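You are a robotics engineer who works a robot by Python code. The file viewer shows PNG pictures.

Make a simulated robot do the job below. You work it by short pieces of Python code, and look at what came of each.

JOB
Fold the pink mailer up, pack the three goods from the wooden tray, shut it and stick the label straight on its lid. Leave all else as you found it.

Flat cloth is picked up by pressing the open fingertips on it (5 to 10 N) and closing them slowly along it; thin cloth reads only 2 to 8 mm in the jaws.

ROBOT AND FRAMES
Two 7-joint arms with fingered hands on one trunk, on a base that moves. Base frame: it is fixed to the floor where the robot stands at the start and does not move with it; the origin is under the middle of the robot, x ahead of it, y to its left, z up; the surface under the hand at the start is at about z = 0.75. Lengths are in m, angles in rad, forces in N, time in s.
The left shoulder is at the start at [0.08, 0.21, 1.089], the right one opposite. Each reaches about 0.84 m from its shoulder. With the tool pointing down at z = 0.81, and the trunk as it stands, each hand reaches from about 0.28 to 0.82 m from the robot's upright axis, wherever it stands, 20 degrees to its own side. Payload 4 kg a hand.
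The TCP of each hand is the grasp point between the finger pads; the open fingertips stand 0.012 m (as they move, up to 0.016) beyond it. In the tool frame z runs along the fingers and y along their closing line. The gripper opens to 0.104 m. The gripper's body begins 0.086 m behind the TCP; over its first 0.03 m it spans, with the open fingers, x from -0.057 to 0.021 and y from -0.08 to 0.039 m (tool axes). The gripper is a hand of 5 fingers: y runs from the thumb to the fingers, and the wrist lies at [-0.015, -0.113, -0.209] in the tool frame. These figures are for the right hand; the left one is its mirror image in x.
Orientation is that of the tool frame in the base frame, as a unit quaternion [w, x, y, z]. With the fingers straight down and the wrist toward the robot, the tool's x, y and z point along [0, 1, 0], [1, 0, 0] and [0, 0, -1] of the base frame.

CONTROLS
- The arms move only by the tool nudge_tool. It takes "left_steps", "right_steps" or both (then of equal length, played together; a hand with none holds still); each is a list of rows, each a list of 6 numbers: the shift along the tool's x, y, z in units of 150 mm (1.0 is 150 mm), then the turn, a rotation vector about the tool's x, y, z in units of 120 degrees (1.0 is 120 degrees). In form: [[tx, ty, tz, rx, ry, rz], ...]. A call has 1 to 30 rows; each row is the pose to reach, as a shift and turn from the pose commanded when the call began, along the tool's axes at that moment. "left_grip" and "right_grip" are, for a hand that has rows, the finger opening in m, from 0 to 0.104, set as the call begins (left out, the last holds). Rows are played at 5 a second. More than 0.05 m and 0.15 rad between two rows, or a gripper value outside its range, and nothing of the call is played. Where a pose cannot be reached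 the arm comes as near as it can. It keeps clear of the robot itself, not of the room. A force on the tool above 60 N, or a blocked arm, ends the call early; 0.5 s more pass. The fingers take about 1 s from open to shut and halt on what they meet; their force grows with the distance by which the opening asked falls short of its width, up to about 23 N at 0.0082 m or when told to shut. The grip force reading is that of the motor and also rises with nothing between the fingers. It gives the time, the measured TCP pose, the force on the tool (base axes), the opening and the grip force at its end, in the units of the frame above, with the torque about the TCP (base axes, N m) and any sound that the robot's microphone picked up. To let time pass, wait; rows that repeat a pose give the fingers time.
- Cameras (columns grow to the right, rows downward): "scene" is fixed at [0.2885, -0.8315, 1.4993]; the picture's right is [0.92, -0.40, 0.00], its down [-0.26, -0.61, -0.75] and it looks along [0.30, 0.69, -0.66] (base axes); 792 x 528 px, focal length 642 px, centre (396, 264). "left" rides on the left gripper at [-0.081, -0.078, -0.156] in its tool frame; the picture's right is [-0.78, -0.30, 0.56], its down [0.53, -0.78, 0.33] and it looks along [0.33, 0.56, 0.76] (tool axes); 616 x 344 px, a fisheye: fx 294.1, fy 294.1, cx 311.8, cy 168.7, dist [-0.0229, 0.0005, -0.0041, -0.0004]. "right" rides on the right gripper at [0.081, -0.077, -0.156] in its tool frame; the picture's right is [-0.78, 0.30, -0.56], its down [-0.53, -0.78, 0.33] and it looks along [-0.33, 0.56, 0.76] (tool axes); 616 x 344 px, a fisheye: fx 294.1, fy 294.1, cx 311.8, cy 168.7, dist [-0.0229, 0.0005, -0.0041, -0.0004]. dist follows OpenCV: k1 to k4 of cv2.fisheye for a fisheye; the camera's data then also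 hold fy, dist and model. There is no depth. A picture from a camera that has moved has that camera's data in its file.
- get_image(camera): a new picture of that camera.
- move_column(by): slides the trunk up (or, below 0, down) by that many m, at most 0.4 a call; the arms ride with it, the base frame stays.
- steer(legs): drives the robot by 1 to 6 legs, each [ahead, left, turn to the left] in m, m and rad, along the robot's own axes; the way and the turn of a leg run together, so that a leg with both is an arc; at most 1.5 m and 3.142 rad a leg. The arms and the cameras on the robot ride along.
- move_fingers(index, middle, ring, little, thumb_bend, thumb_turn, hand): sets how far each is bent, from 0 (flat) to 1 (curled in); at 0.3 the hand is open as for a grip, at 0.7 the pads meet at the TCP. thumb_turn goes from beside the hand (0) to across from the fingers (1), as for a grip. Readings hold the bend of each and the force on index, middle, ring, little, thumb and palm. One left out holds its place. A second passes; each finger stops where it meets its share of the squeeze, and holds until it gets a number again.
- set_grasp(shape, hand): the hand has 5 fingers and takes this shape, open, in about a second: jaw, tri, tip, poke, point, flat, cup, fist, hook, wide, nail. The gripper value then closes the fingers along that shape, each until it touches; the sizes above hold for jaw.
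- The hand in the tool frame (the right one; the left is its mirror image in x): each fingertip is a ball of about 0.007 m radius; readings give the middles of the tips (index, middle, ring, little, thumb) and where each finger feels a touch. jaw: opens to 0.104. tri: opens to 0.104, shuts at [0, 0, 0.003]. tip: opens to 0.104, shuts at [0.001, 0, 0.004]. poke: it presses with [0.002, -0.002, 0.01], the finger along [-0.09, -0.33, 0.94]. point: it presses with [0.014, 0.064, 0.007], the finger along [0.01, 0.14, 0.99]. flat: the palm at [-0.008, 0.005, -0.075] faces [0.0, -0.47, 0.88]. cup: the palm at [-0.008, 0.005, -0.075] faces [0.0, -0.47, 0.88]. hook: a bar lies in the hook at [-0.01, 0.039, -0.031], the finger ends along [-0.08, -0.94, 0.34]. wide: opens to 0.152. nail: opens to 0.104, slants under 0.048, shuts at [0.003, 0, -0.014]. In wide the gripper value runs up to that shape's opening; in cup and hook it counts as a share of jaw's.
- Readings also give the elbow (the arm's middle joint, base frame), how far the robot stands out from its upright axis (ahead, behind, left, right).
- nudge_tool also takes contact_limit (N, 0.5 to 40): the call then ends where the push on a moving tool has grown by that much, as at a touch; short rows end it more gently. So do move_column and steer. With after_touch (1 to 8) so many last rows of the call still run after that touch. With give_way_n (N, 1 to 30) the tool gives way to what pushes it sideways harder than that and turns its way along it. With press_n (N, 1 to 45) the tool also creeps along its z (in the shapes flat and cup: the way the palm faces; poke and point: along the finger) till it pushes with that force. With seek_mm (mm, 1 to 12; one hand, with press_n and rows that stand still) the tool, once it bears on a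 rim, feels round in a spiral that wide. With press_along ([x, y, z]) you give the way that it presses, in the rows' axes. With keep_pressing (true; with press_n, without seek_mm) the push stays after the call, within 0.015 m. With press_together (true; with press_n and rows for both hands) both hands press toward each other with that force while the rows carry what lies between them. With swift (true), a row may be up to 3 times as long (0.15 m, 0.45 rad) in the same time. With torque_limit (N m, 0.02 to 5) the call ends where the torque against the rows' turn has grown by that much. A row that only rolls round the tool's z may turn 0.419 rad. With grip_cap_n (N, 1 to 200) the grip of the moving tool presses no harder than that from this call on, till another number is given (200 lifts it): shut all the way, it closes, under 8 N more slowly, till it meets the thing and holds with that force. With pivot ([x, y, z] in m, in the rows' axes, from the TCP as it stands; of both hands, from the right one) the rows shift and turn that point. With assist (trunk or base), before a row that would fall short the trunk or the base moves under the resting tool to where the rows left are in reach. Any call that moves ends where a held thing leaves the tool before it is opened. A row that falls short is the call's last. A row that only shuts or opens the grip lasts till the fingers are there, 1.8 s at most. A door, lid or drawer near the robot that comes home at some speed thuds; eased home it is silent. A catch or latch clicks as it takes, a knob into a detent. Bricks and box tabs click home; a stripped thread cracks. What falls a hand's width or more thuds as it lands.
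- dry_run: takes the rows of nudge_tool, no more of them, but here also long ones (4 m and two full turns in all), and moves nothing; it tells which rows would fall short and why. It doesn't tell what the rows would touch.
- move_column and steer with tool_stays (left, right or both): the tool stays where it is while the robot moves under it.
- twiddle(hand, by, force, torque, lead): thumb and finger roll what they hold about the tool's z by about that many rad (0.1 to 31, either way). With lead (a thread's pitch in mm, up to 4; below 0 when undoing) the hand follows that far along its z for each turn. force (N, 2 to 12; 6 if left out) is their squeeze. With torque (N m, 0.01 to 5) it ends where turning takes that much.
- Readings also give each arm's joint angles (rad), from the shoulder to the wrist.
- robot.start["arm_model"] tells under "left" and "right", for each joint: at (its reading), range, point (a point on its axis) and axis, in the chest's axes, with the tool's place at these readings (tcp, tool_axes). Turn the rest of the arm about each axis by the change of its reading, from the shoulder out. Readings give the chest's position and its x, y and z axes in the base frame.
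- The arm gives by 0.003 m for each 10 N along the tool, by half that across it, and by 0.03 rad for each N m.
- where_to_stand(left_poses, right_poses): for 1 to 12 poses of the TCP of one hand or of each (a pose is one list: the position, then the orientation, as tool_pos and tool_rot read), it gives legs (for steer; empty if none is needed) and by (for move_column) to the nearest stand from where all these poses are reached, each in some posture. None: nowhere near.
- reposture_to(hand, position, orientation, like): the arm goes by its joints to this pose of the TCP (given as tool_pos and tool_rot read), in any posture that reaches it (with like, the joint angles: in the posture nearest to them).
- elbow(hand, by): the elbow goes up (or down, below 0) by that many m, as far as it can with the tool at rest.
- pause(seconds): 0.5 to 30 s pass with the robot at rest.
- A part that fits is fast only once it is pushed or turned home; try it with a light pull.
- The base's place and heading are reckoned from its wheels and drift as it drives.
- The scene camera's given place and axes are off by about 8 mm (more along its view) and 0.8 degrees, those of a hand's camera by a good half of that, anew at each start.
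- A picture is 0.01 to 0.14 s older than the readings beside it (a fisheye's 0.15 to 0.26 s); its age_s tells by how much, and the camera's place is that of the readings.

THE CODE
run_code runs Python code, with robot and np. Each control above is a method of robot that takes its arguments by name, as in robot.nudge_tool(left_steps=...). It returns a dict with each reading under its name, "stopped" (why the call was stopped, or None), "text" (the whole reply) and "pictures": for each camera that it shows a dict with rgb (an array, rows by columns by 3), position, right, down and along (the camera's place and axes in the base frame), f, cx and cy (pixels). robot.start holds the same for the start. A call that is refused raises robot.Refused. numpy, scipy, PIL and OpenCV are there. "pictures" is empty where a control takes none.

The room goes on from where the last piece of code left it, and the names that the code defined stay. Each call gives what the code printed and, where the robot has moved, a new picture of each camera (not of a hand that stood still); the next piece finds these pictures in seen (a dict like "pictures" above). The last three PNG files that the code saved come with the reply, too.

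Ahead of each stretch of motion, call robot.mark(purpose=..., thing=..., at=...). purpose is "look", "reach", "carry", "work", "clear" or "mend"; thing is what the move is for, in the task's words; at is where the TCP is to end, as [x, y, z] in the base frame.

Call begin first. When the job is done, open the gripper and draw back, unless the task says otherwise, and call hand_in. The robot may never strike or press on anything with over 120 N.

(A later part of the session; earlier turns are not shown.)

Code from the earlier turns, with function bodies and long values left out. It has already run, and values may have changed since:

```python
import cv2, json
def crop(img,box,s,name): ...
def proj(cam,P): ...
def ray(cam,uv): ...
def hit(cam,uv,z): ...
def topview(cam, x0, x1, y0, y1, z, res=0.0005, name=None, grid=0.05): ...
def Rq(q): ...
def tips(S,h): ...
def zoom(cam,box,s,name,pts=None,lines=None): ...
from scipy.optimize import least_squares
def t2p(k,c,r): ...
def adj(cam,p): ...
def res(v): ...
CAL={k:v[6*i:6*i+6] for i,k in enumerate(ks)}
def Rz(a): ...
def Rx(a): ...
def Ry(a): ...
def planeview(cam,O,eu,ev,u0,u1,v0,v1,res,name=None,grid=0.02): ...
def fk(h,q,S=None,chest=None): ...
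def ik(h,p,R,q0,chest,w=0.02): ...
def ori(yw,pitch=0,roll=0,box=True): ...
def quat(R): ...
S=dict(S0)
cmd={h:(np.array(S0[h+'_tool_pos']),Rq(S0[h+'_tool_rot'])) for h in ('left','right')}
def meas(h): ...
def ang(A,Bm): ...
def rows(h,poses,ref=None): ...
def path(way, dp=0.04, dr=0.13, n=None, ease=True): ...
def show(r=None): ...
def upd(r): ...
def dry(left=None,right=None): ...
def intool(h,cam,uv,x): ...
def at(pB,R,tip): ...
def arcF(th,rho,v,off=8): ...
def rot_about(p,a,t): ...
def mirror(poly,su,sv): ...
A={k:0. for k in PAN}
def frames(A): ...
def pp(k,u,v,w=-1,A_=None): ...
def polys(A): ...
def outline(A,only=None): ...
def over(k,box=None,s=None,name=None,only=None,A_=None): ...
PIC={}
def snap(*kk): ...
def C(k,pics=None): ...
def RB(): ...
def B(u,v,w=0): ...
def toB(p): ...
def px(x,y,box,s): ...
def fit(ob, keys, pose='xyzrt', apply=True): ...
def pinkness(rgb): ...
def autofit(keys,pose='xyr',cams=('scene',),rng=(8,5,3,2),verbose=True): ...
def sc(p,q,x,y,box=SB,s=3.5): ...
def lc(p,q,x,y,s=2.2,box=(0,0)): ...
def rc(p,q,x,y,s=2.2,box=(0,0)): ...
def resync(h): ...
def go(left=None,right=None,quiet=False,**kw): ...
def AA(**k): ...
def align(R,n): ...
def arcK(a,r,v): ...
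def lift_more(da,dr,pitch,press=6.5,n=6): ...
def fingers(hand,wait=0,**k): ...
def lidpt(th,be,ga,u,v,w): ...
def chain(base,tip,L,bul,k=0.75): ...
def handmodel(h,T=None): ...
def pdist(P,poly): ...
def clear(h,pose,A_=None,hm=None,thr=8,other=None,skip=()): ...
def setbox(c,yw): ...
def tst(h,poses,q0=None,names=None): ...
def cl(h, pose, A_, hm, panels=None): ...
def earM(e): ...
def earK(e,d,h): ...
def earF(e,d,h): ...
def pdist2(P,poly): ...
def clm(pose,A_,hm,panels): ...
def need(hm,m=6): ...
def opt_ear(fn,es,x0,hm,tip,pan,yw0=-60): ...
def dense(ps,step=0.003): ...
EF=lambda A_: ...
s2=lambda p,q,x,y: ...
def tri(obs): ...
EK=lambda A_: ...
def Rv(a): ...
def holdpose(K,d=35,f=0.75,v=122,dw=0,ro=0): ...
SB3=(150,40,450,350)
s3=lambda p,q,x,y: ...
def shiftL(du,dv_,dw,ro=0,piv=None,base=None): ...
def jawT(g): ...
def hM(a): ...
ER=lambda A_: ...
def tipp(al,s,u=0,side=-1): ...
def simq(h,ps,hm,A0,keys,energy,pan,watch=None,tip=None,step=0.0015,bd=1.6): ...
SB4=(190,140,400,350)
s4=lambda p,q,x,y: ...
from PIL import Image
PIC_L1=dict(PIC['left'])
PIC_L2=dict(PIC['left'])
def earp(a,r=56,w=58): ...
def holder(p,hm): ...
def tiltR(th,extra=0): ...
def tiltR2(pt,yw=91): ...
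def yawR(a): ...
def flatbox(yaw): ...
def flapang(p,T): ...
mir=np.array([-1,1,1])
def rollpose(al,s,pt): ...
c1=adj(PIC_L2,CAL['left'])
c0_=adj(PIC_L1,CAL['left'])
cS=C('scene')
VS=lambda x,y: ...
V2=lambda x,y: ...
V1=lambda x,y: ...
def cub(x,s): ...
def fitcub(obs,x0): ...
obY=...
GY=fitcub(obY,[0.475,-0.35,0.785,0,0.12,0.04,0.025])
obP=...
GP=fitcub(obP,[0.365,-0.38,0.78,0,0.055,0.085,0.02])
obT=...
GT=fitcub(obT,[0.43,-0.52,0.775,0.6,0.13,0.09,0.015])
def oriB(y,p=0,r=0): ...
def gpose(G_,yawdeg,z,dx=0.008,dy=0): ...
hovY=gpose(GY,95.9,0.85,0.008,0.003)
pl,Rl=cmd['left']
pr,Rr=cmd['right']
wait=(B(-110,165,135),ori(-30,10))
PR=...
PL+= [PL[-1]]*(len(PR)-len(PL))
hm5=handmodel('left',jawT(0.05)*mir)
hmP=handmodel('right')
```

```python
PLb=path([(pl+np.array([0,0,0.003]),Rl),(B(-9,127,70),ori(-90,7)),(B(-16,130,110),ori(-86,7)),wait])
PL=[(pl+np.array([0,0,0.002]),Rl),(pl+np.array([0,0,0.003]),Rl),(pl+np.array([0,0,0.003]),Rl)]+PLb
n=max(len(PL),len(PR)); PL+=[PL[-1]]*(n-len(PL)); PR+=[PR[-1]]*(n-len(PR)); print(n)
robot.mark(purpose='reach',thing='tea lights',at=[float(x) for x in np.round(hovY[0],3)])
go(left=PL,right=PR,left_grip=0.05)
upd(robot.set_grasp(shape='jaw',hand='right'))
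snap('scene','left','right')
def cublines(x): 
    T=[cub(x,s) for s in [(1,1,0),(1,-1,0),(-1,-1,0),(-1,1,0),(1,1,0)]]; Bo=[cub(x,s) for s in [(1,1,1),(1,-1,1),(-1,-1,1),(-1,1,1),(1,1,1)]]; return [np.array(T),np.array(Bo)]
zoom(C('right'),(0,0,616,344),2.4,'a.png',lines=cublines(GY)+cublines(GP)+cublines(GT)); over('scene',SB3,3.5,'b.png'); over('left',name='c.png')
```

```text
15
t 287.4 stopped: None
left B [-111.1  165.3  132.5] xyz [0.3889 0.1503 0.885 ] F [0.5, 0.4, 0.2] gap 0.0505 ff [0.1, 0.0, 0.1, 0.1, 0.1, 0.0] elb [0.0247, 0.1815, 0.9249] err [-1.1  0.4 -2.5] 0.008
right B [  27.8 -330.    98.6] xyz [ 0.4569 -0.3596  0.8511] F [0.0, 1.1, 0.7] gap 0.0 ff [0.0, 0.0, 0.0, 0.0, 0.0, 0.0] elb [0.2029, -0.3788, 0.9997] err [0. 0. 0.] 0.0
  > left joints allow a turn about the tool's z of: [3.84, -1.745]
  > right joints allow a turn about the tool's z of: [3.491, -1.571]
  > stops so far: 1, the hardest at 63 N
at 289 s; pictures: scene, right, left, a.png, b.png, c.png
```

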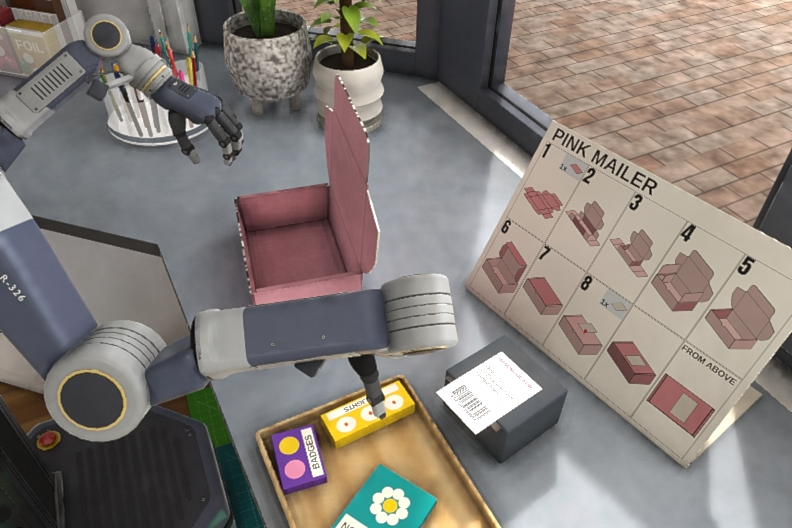

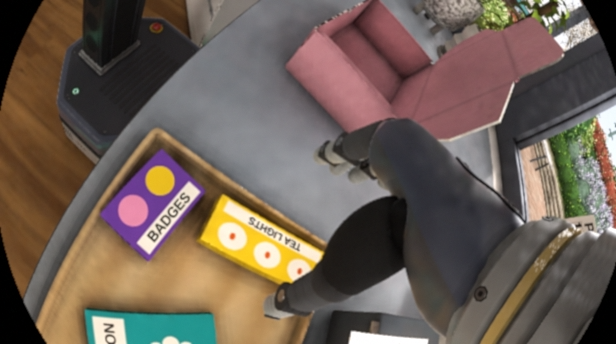

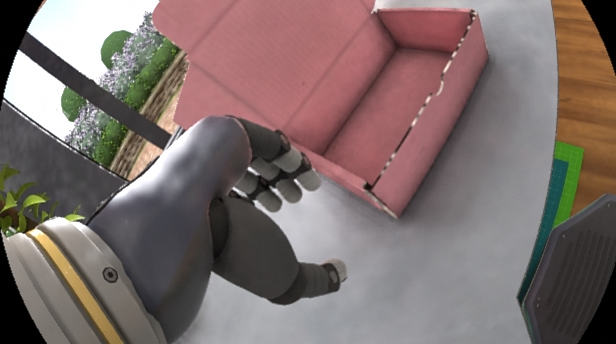

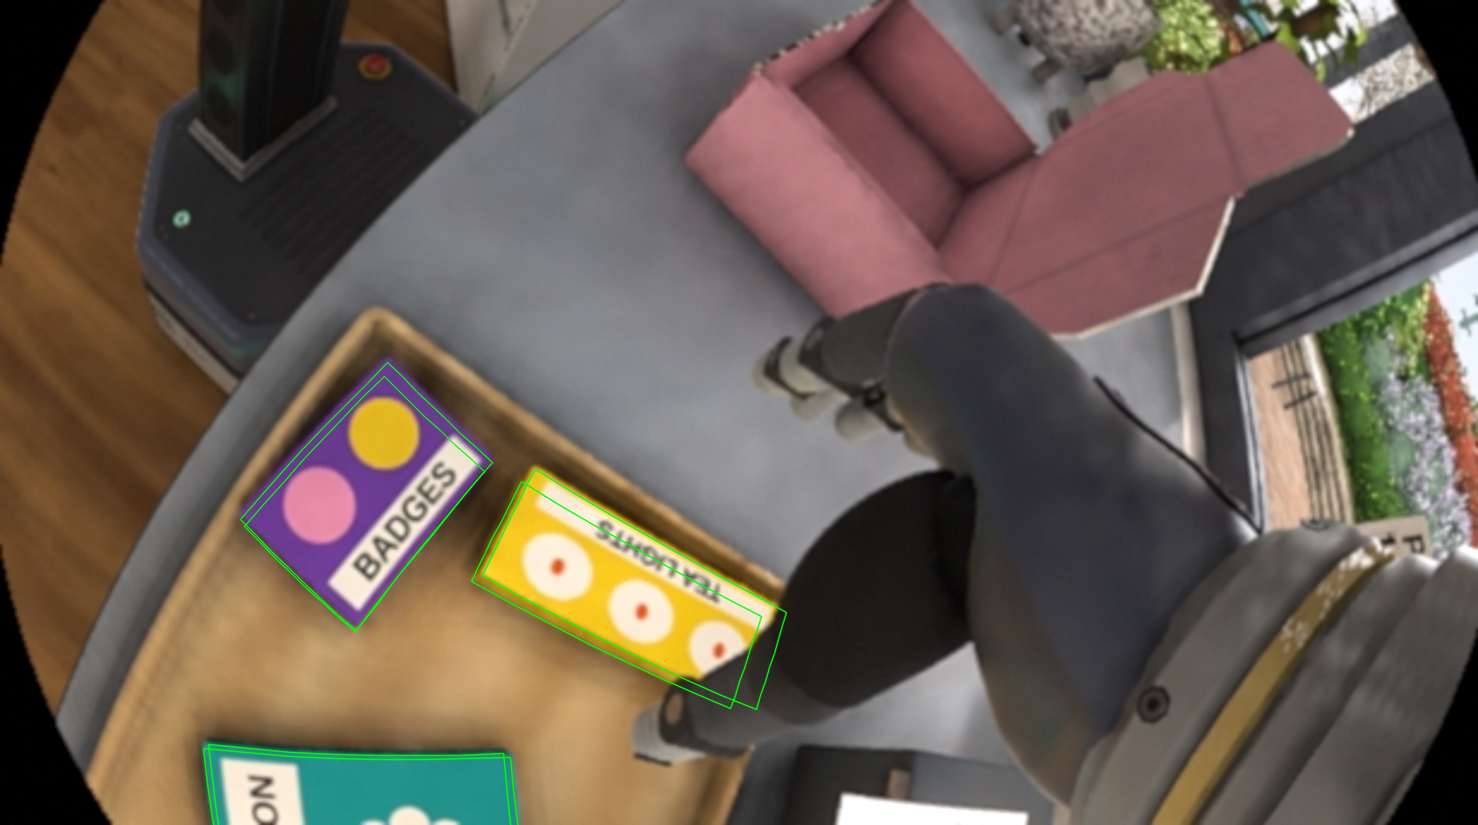

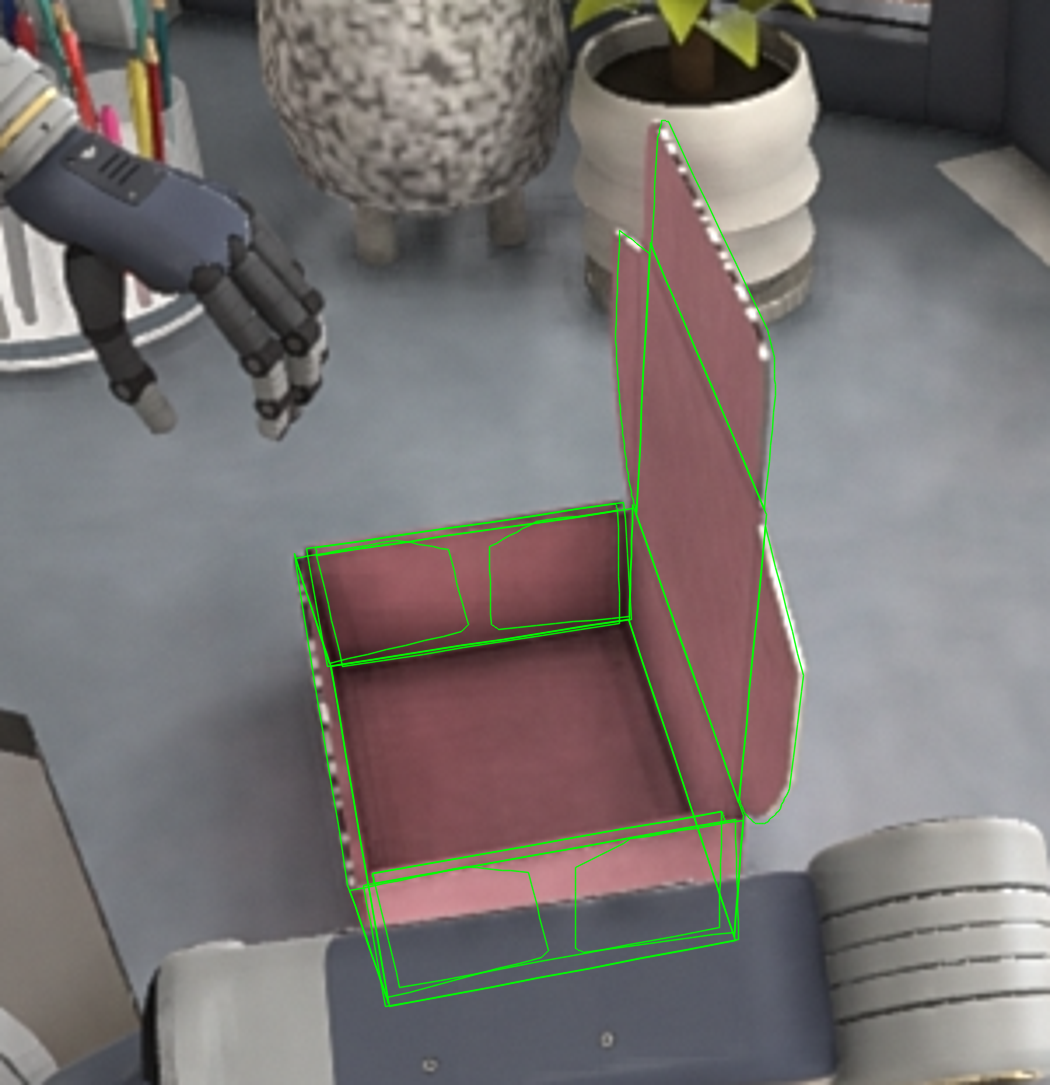

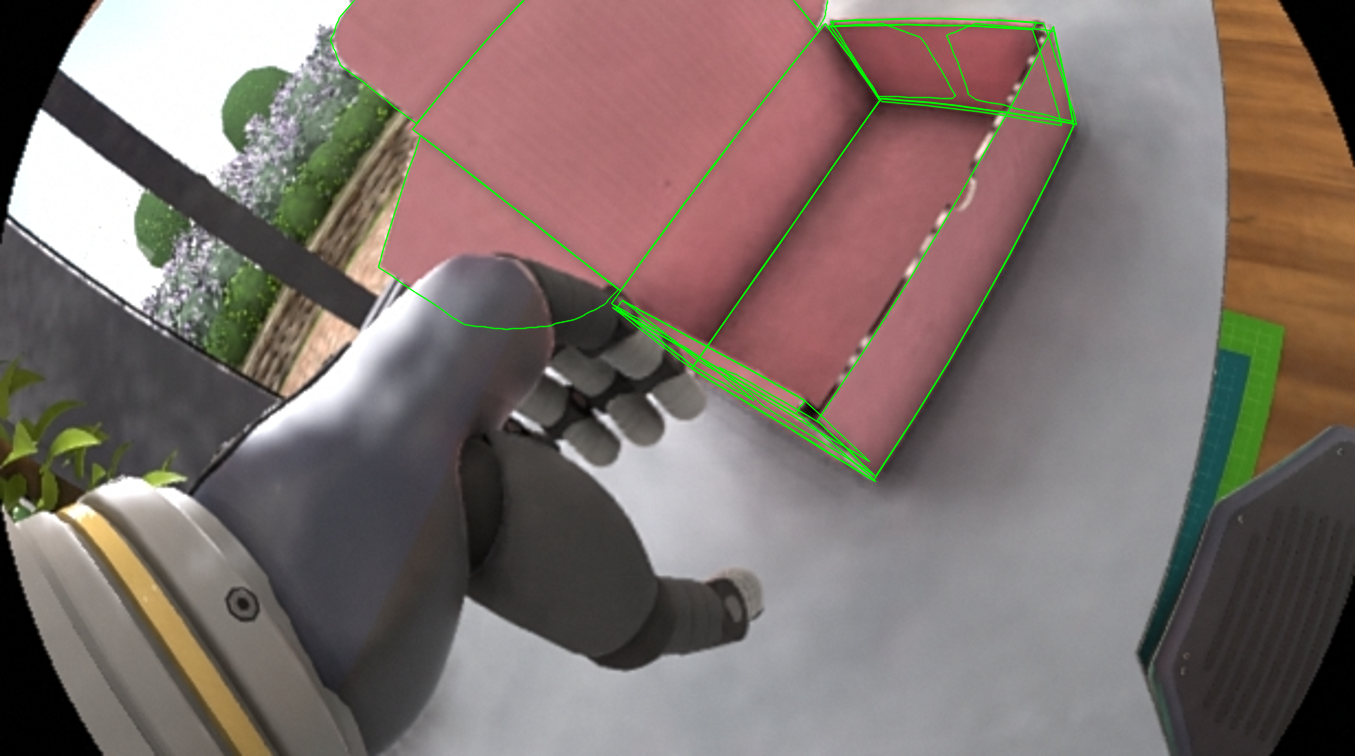

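```python
PIC_R1=dict(PIC['right'])
cR=C('right'); VR=lambda x,y:(cR,px(x,y,(0,0),2.4))
GY=fitcub(obY[:7]+obY[8:]+[((-1,1,0),VR(534,466)),((-1,-1,0),VR(483,572))],GY)
GP=fitcub(obP+[((-1,1,0),VR(389,360)),((1,1,0),VR(490,463)),((1,-1,0),VR(355,629)),((-1,-1,0),VR(243,519))],GP)
GT=fitcub(obT+[((-1,1,0),VR(205,745)),((1,1,0),VR(511,757))],GT)
print(tri([VS(70,368),V2(1240,650),V1(1118,675),VR(377,316)]))
def rect(cam,x0,x1,y0,y1,z,s=6000):
    xs=np.arange(x1,x0,-1/s); ys=np.arange(y1,y0,-1/s); Pm=np.stack(list(np.meshgrid(xs,ys,indexing='ij'))+[np.full((len(xs),len(ys)),z)],-1)
    uv=proj(cam,Pm.reshape(-1,3)).reshape(len(xs),len(ys),2).astype(np.float32)
    im=cv2.remap(cam['rgb'],uv[...,0],uv[...,1],cv2.INTER_CUBIC)
    for y in np.arange(np.ceil(y0*100)/100,y1,0.01):
        cv2.line(im,(int((y1-y)*s),0),(int((y1-y)*s),14),(0,255,0),1); cv2.putText(im,'%.2f'%y,(int((y1-y)*s)-18,28),0,0.4,(0,255,0),1)
    for x in np.arange(np.ceil(x0*100)/100,x1,0.01):
        cv2.line(im,(0,int((x1-x)*s)),(14,int((x1-x)*s)),(0,255,0),1); cv2.putText(im,'%.2f'%x,(16,int((x1-x)*s)+4),0,0.4,(0,255,0),1)
    return im
Image.fromarray(rect(cR,0.32,0.51,-0.44,-0.31,0.769)).save('a.png')
```

```text
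[ 0.4705 -0.3606  0.775 ] yaw 5.6 LWH [120.2  44.   19.8] [0.4 0.3 0.2 1.1 1.  0.9 1.3 0.5 0.8 0.9 0.9 0.9 0.6]
[ 0.3642 -0.388   0.7701] yaw -5.4 LWH [53.3 79.  13.7] [0.2 1.3 0.3 0.4 0.2 0.5 0.4 0.1 0.6 1.  0.7 1.  0.8 1.  1.2 0.9 0.3 1. ]
[ 0.4316 -0.5029  0.7673] yaw 32.5 LWH [108.8  84.   10.2] [0.9 0.7 0.9 0.2 0.8 0.4 0.3 0.2 0.6 0.8 0.6 0.6 1.  0.9 0.3 0.3]
(array([ 0.32559679, -0.33470733,  0.7681385 ]), [np.float64(1.0), np.float64(0.7), np.float64(1.1), np.float64(0.9)])
at 289 s; pictures: a.png
```

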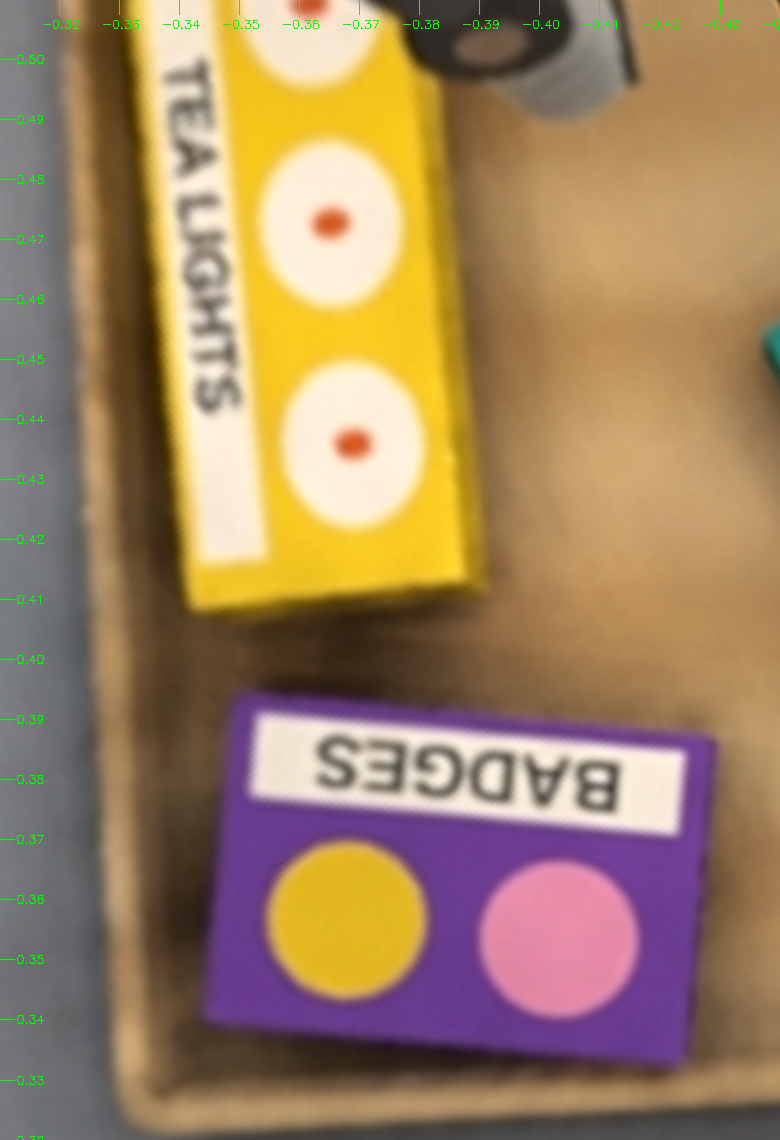

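```python
g=0.055; TJ=jawT(g); MR=TJ[1]; RY=oriB(95.6)
def ypose(d,z,G_=GY,R=RY,half=GY[5]/2,dx=0.008,M=None):
    M=MR if M is None else M
    p=np.array([G_[0],G_[1],z])+R@np.array([dx,half+d/1000,0]); return (p-R@np.array([0,M[1],M[2]]),R)
PR=path([cmd['right'],ypose(9.5,0.80),ypose(9,0.779)])+[ypose(5,0.7765),ypose(0.5,0.772),ypose(-2.5,0.768),ypose(-3.5,0.7658)]
print([np.round(p[0],4) for p in PR])
robot.mark(purpose='reach',thing='tea lights',at=[float(x) for x in np.round(PR[-1][0],3)])
go(right=PR,right_grip=g)
print(np.round(tips(S,'right'),4))
snap('right'); zoom(C('right'),(100,60,450,344),3.5,'a.png',lines=cublines(GY))
```

```text
[array([ 0.4591, -0.3612,  0.8406]), array([ 0.4623, -0.3637,  0.8183]), array([ 0.4629, -0.3648,  0.7957]), array([ 0.4629, -0.3649,  0.785 ]), array([ 0.4633, -0.3689,  0.7825]), array([ 0.4638, -0.3734,  0.778 ]), array([ 0.464 , -0.3764,  0.774 ]), array([ 0.4641, -0.3774,  0.7718])]
t 290.6 stopped: None
left B [-111.   165.2  132.5] xyz [0.389  0.1502 0.885 ] F [-0.1, -0.7, 0.1] gap 0.0505 ff [0.1, 0.1, 0.0, 0.0, 0.0, 0.0] elb [0.0247, 0.1815, 0.9249] err [-1.   0.3 -2.5] 0.006
right B [  37.9 -347.2   21.2] xyz [ 0.4645 -0.378   0.7737] F [0.5, -0.1, 0.5] gap 0.0546 ff [0.1, 0.0, 0.0, 0.1, 0.0, 0.0] elb [0.2122, -0.3741, 1.0057] err [ 0.4 -0.6  1.9] 0.009
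  > right joints allow a turn about the tool's z of: [5.061, -1.047]
  > stops so far: 1, the hardest at 63 N
[[ 0.455  -0.345   0.7696]
 [ 0.4719 -0.3424  0.7697]
 [ 0.4886 -0.3401  0.7743]
 [ 0.5028 -0.3369  0.785 ]
 [ 0.4683 -0.4128  0.7709]]
at 291 s; pictures: scene, right, a.png
```

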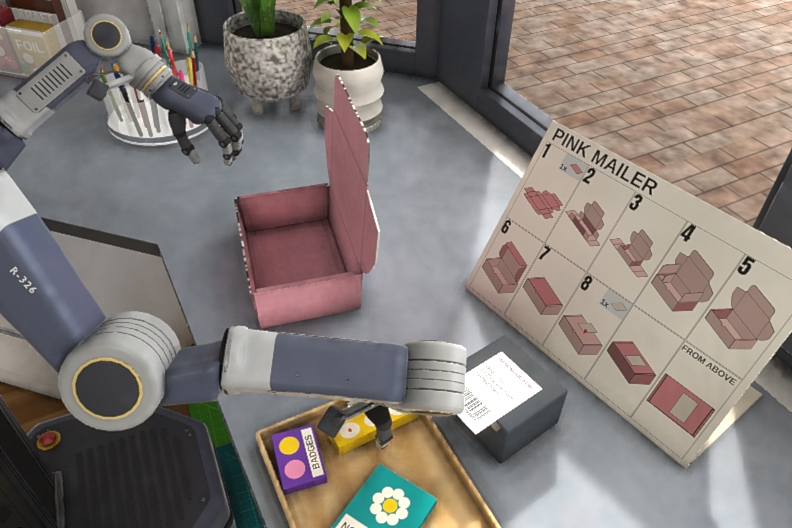

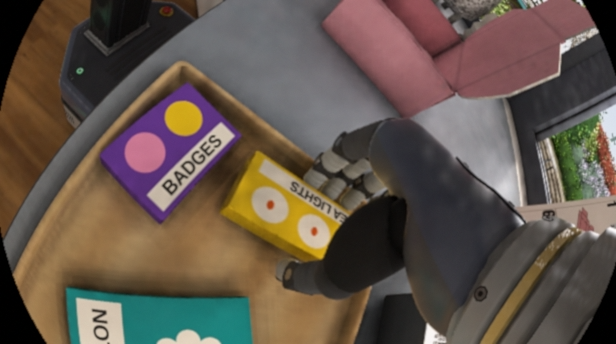

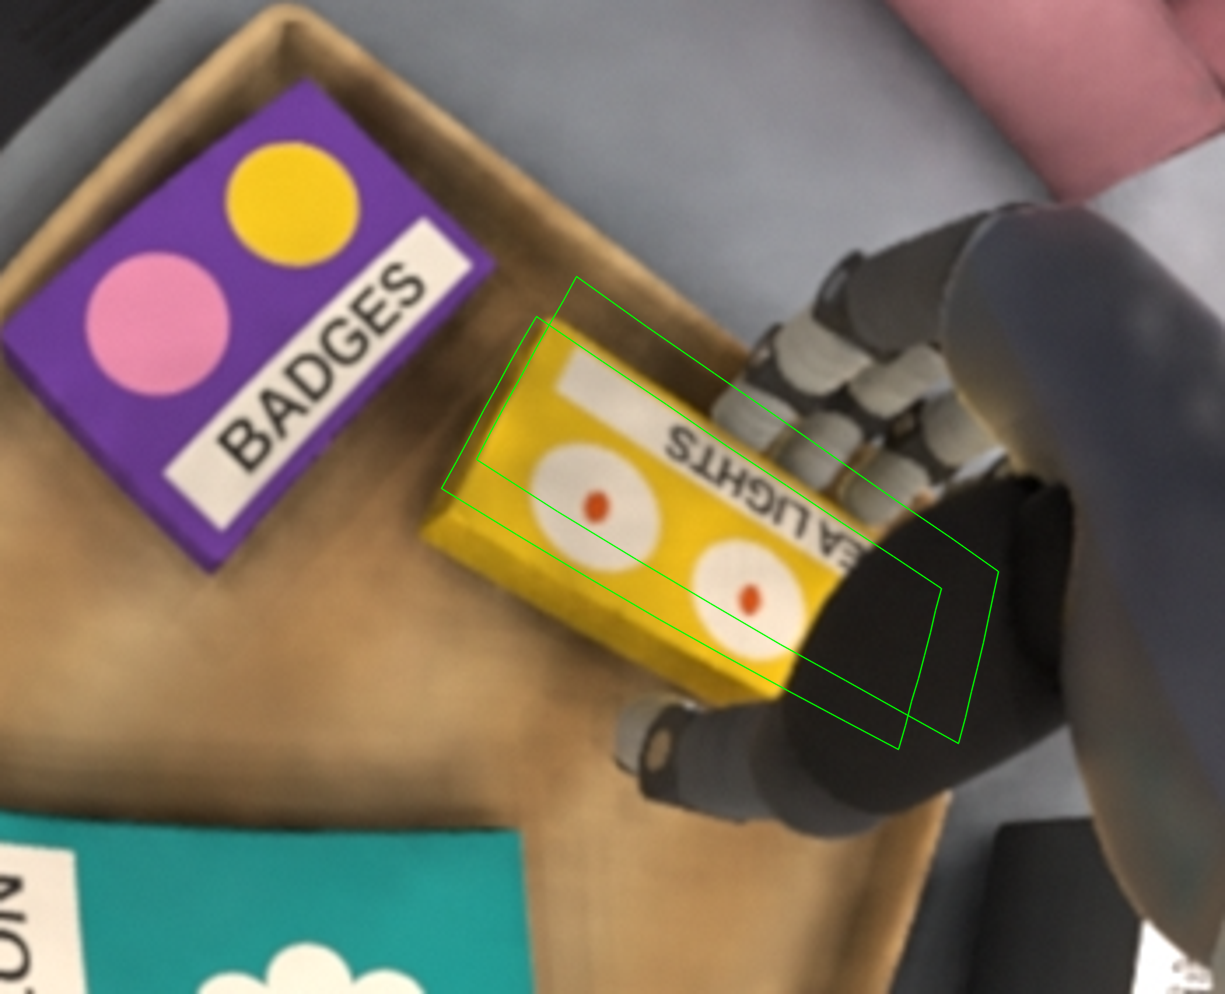

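```python
p,R=cmd['right']; dn=(p+np.array([0,0,-0.0042])+R@np.array([0,0.002,0]),R)
go(right=[dn]*4,right_grip=0.0,grip_cap_n=10)
print(np.round(tips(S,'right'),4),S['right_fingertips'])
```

```text
t 291.9 stopped: None
left B [-111.   165.2  132.6] xyz [0.389  0.1502 0.8851] F [-0.6, 0.0, -0.5] gap 0.0505 ff [0.0, 0.0, 0.0, 0.0, 0.0, 0.0] elb [0.0247, 0.1815, 0.9249] err [-1.   0.3 -2.4] 0.008
right B [  37.6 -345.8   16.9] xyz [ 0.4644 -0.3766  0.7694] F [0.5, 0.0, 0.0] gap 0.0409 ff [5.2, 1.6, 2.1, 0.0, 8.9, 0.0] elb [0.2103, -0.3725, 1.0021] err [ 0.5 -1.2  1.8] 0.009
  > left_mean force: [0.03, 0.28, -0.01]
  > right_mean force: [0.05, 0.09, 0.35]
  > right_touch: [[0.0052, 0.0215, 0.0038], [-0.0116, 0.021, 0.0033], [-0.028, 0.0211, 0.0003], -, [0.0011, -0.0237, 0.0034]]
  > right joints allow a turn about the tool's z of: [5.061, -1.047]
  > stops so far: 1, the hardest at 63 N
[[ 0.456  -0.3515  0.7643]
 [ 0.4719 -0.3484  0.7651]
 [ 0.489  -0.3476  0.769 ]
 [ 0.5043 -0.3486  0.7818]
 [ 0.4668 -0.4059  0.7659]] [[0.0057, 0.0259, 0.005], [-0.0104, 0.0273, 0.0042], [-0.0275, 0.0262, 0.0003], [-0.0426, 0.0236, -0.0125], [0.0007, -0.0294, 0.0036]]
at 292 s; pictures: scene, right
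```

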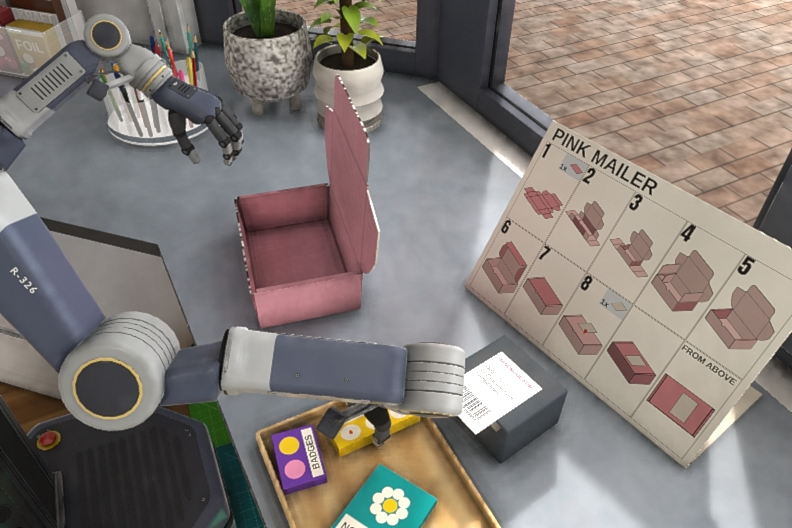

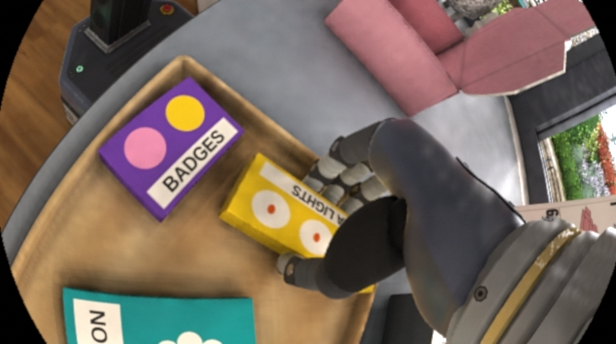

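```python
p,R=cmd['right']
dest=(B(-2,-51,20),ori(90))
PR=path([(p,R),(p+np.array([-0.002,0,0.035]),R),(B(5,-270,100),ori(98)),(B(-6,-150,116),ori(92)),(B(-4,-62,104),ori(90)),(B(-2,-51,62),ori(90)),dest])
hmG=handmodel('right')
for q in PR: print(np.round(toB(q[0])),clear('right',q,A,hmG,10,skip=('base',)))
robot.mark(purpose='carry',thing='tea lights',at=[float(x) for x in np.round(B(-2,-51,13.5),3)])
go(right=PR+[dest])
snap('scene','left','right'); over('left',name='a.png'); over('right',name='b.png')
```

```text
[  36. -345.   32.] 
[  33. -343.   58.] 
[  20. -317.   82.] 
[   7. -279.   98.] 
[   2. -245.  106.] 
[  -2. -208.  112.] 
[  -5. -170.  115.] 
[  -7. -132.  116.] 
[ -6. -89. 111.] 
[ -4. -61. 103.] 
[ -2. -51.  66.] 
[ -2. -51.  35.] 
[ -2. -51.  20.] 
t 295.6 stopped: None
left B [-110.9  164.7  134.1] xyz [0.389  0.1497 0.8866] F [-0.1, 0.2, 0.0] gap 0.0505 ff [0.0, 0.1, 0.1, 0.1, 0.0, 0.0] elb [0.0252, 0.1791, 0.9254] err [-1.  -0.2 -0.9] 0.006
right B [ -4.6 -52.7  22.8] xyz [ 0.4638 -0.0805  0.7753] F [-0.3, -0.3, -0.9] gap 0.0386 ff [5.2, 2.0, 2.2, 0.0, 9.4, 0.1] elb [0.1766, -0.2831, 0.9471] err [0. 0. 0.] 0.002
  > right_touch: [[0.0059, 0.021, 0.004], [-0.011, 0.0209, 0.0045], [-0.0281, 0.021, 0.0005], -, [-0.0003, -0.0243, 0.0025]]
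  > right joints allow a turn about the tool's z of: [4.189, -2.269]
  > stops so far: 1, the hardest at 63 N
at 296 s; pictures: scene, right, a.png, b.png
```

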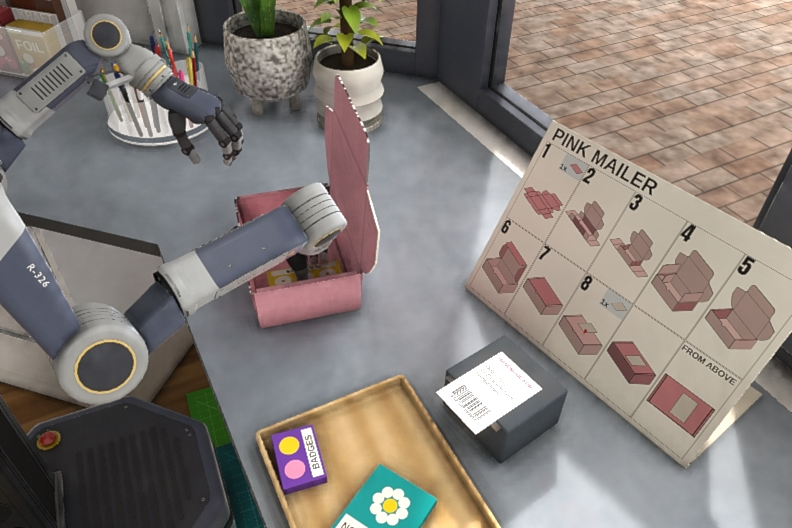

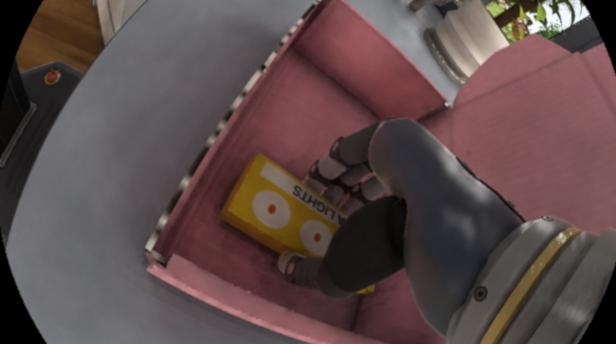

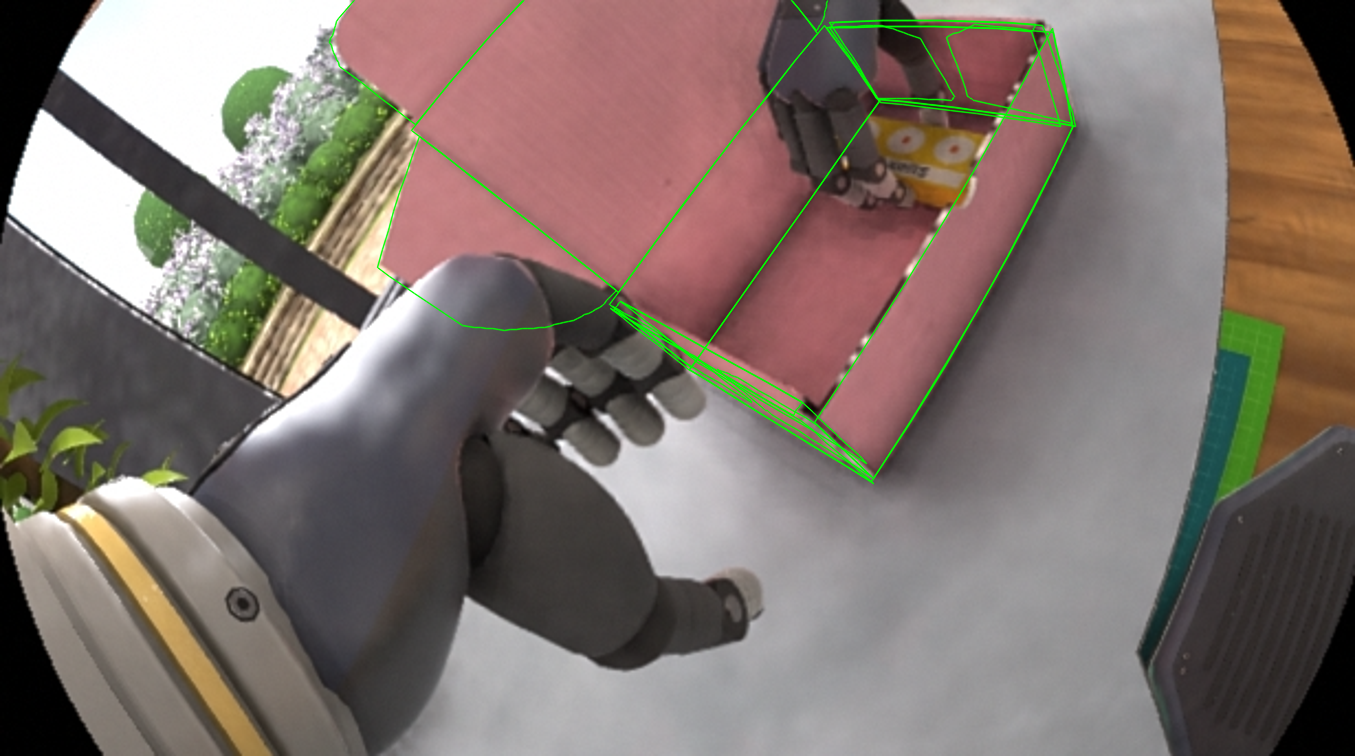

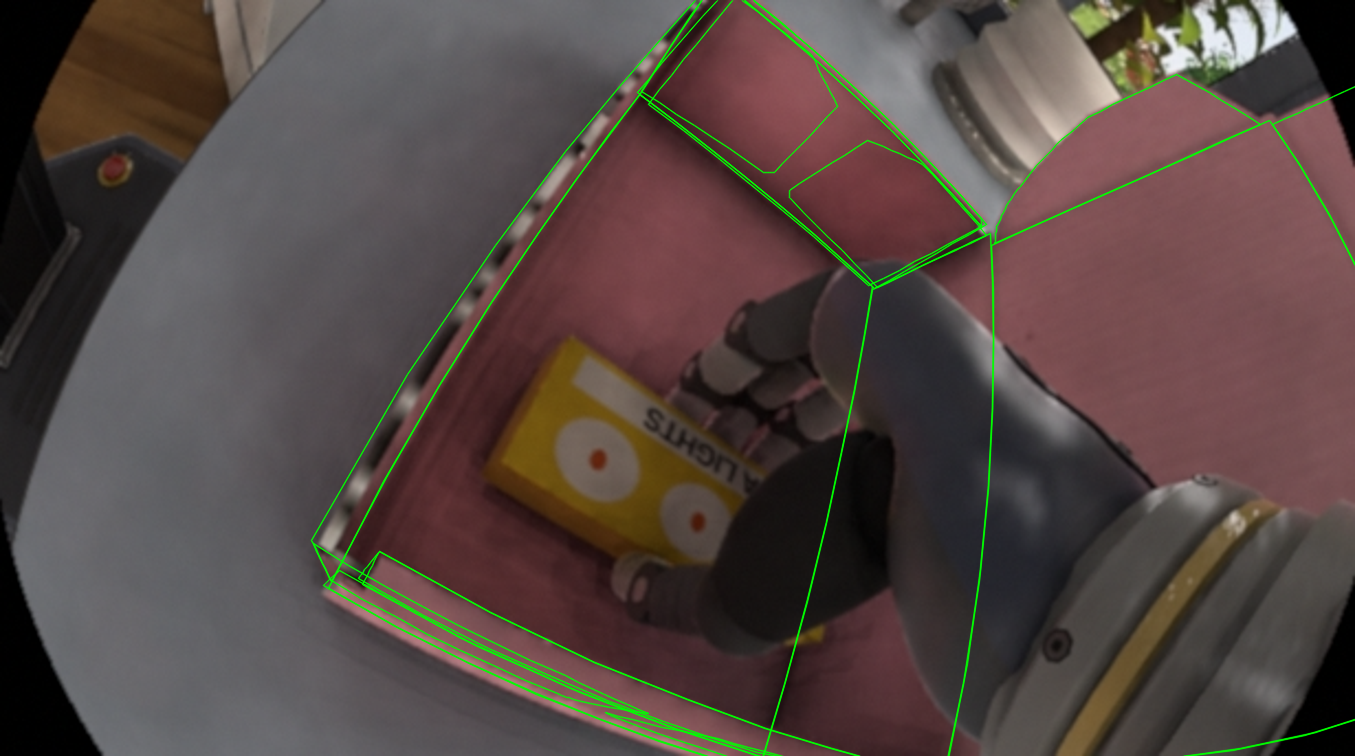

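```python
go(right=[(B(-2.5,-54,w),ori(90)) for w in (17,14,12)],contact_limit=2.5)
p,R=meas('right'); print(np.round(toB(p),1))
p=cmd['right'][0]; R=cmd['right'][1]
RT=oriB(-57.5); hovT=(np.array([GT[0],GT[1],0.835])+RT@np.array([0.007,0,0]),RT)
PR=[(p,R),(p,R)]+path([(p,R),(p+np.array([0,0,0.05]),R),(B(-8,-62,112),ori(88)),(B(-12,-200,135),ori(50)),(np.array([0.435,-0.40,0.87]),oriB(-15)),hovT])
hmG=handmodel('right',jawT(0.056))
print(len(PR),[clear('right',q,A,hmG,10,skip=('base',)) for q in PR])
dry(right=PR)
```

```text
t 296.9 stopped: stopped in row 3 (right hand): the force on the tool changed by as much as was asked; the commanded pose now lies on the row's line, as far along as the tool got
left B [-110.9  164.7  134.1] xyz [0.389  0.1497 0.8866] F [0.8, 0.5, -0.7] gap 0.0505 ff [0.0, 0.1, 0.1, 0.0, 0.1, 0.1] elb [0.0252, 0.1791, 0.9254] err [-1.  -0.2 -0.9] 0.006
right B [ -0.  -52.8  14.8] xyz [ 0.4683 -0.0812  0.7673] F [0.5, -0.2, -1.4] gap 0.0379 ff [5.5, 2.2, 2.0, 0.1, 9.7, 0.1] elb [0.1793, -0.2807, 0.9477] err [0. 0. 0.] 0.003
  > right_touch: [[0.0068, 0.021, 0.0039], [-0.0112, 0.0215, 0.0047], [-0.0272, 0.021, 0.0], -, [-0.0015, -0.0241, 0.0027]]
  > right joints allow a turn about the tool's z of: [4.189, -2.094]
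  > stops so far: 1, the hardest at 63 N
  > stopped in row 3 (right hand): the force on the tool changed by as much as was asked; the commanded pose now lies on the row's line, as far along as the tool got
[ -0.  -52.8  14.8]
25 ['th0/iR:8 th1/iR:8 th0/sR:9', 'th0/iR:8 th1/iR:8 th0/sR:9', 'th1/iR:8 th1/sR:8 th0/sR:9 th0/iR:9', 'th1/sR:9 th1/iR:9', '', '', '', '', '', '', '', '', '', '', '', '', '', '', '', '', '', '', '', '', '']
every row is in reach
right fingertips at the last pose, as now bent (base frame): [[0.457, -0.518, 0.83], [0.443, -0.527, 0.83], [0.43, -0.536, 0.834], [0.415, -0.542, 0.846], [0.422, -0.476, 0.831]]
at 297 s; pictures: scene, right
```

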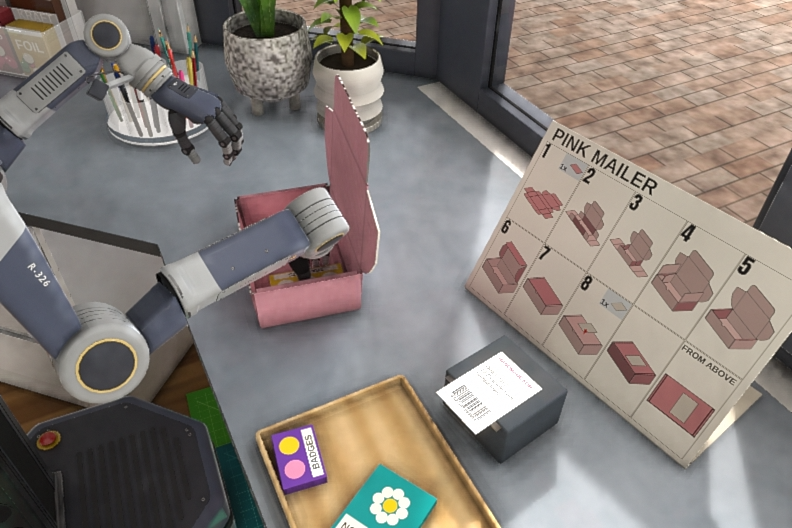

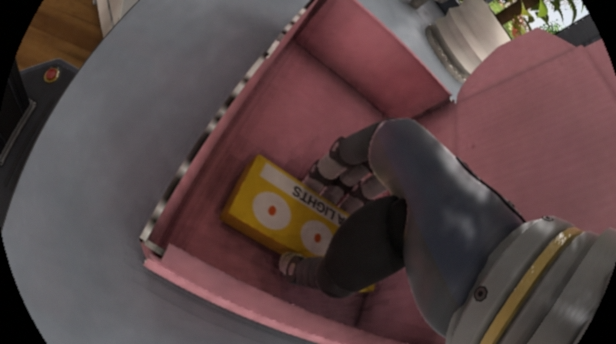

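```python
PR[0]=(PR[0][0]+np.array([0,0,-0.0008]),PR[0][1]); PR[1]=PR[0]
robot.mark(purpose='reach',thing='teal notebook',at=[float(x) for x in np.round(hovT[0],3)])
go(right=PR,right_grip=0.056)
snap('scene','left','right'); PIC_R2=dict(PIC['right'])
zoom(C('right'),(0,0,616,344),2.4,'a.png',lines=cublines(GP)+cublines(GT)); over('scene',SB4,5,'b.png')
```

```text
t 303.7 stopped: None
left B [-111.   164.2  134.2] xyz [0.3889 0.1492 0.8867] F [0.0, -0.6, 0.1] gap 0.0505 ff [0.0, 0.0, 0.1, 0.0, 0.0, 0.0] elb [0.0266, 0.1802, 0.9277] err [-1.1 -0.7 -0.8] 0.006
right B [  28.2 -472.6   81.4] xyz [ 0.4373 -0.5008  0.8339] F [0.7, 0.0, -0.2] gap 0.0558 ff [0.0, 0.0, 0.1, 0.1, 0.1, 0.0] elb [0.1181, -0.2804, 0.9311] err [-0.2 -1.7 -1.1] 0.008
  > right joints allow a turn about the tool's z of: [2.618, -3.316]
  > stops so far: 1, the hardest at 63 N
at 304 s; pictures: scene, right, a.png, b.png
```

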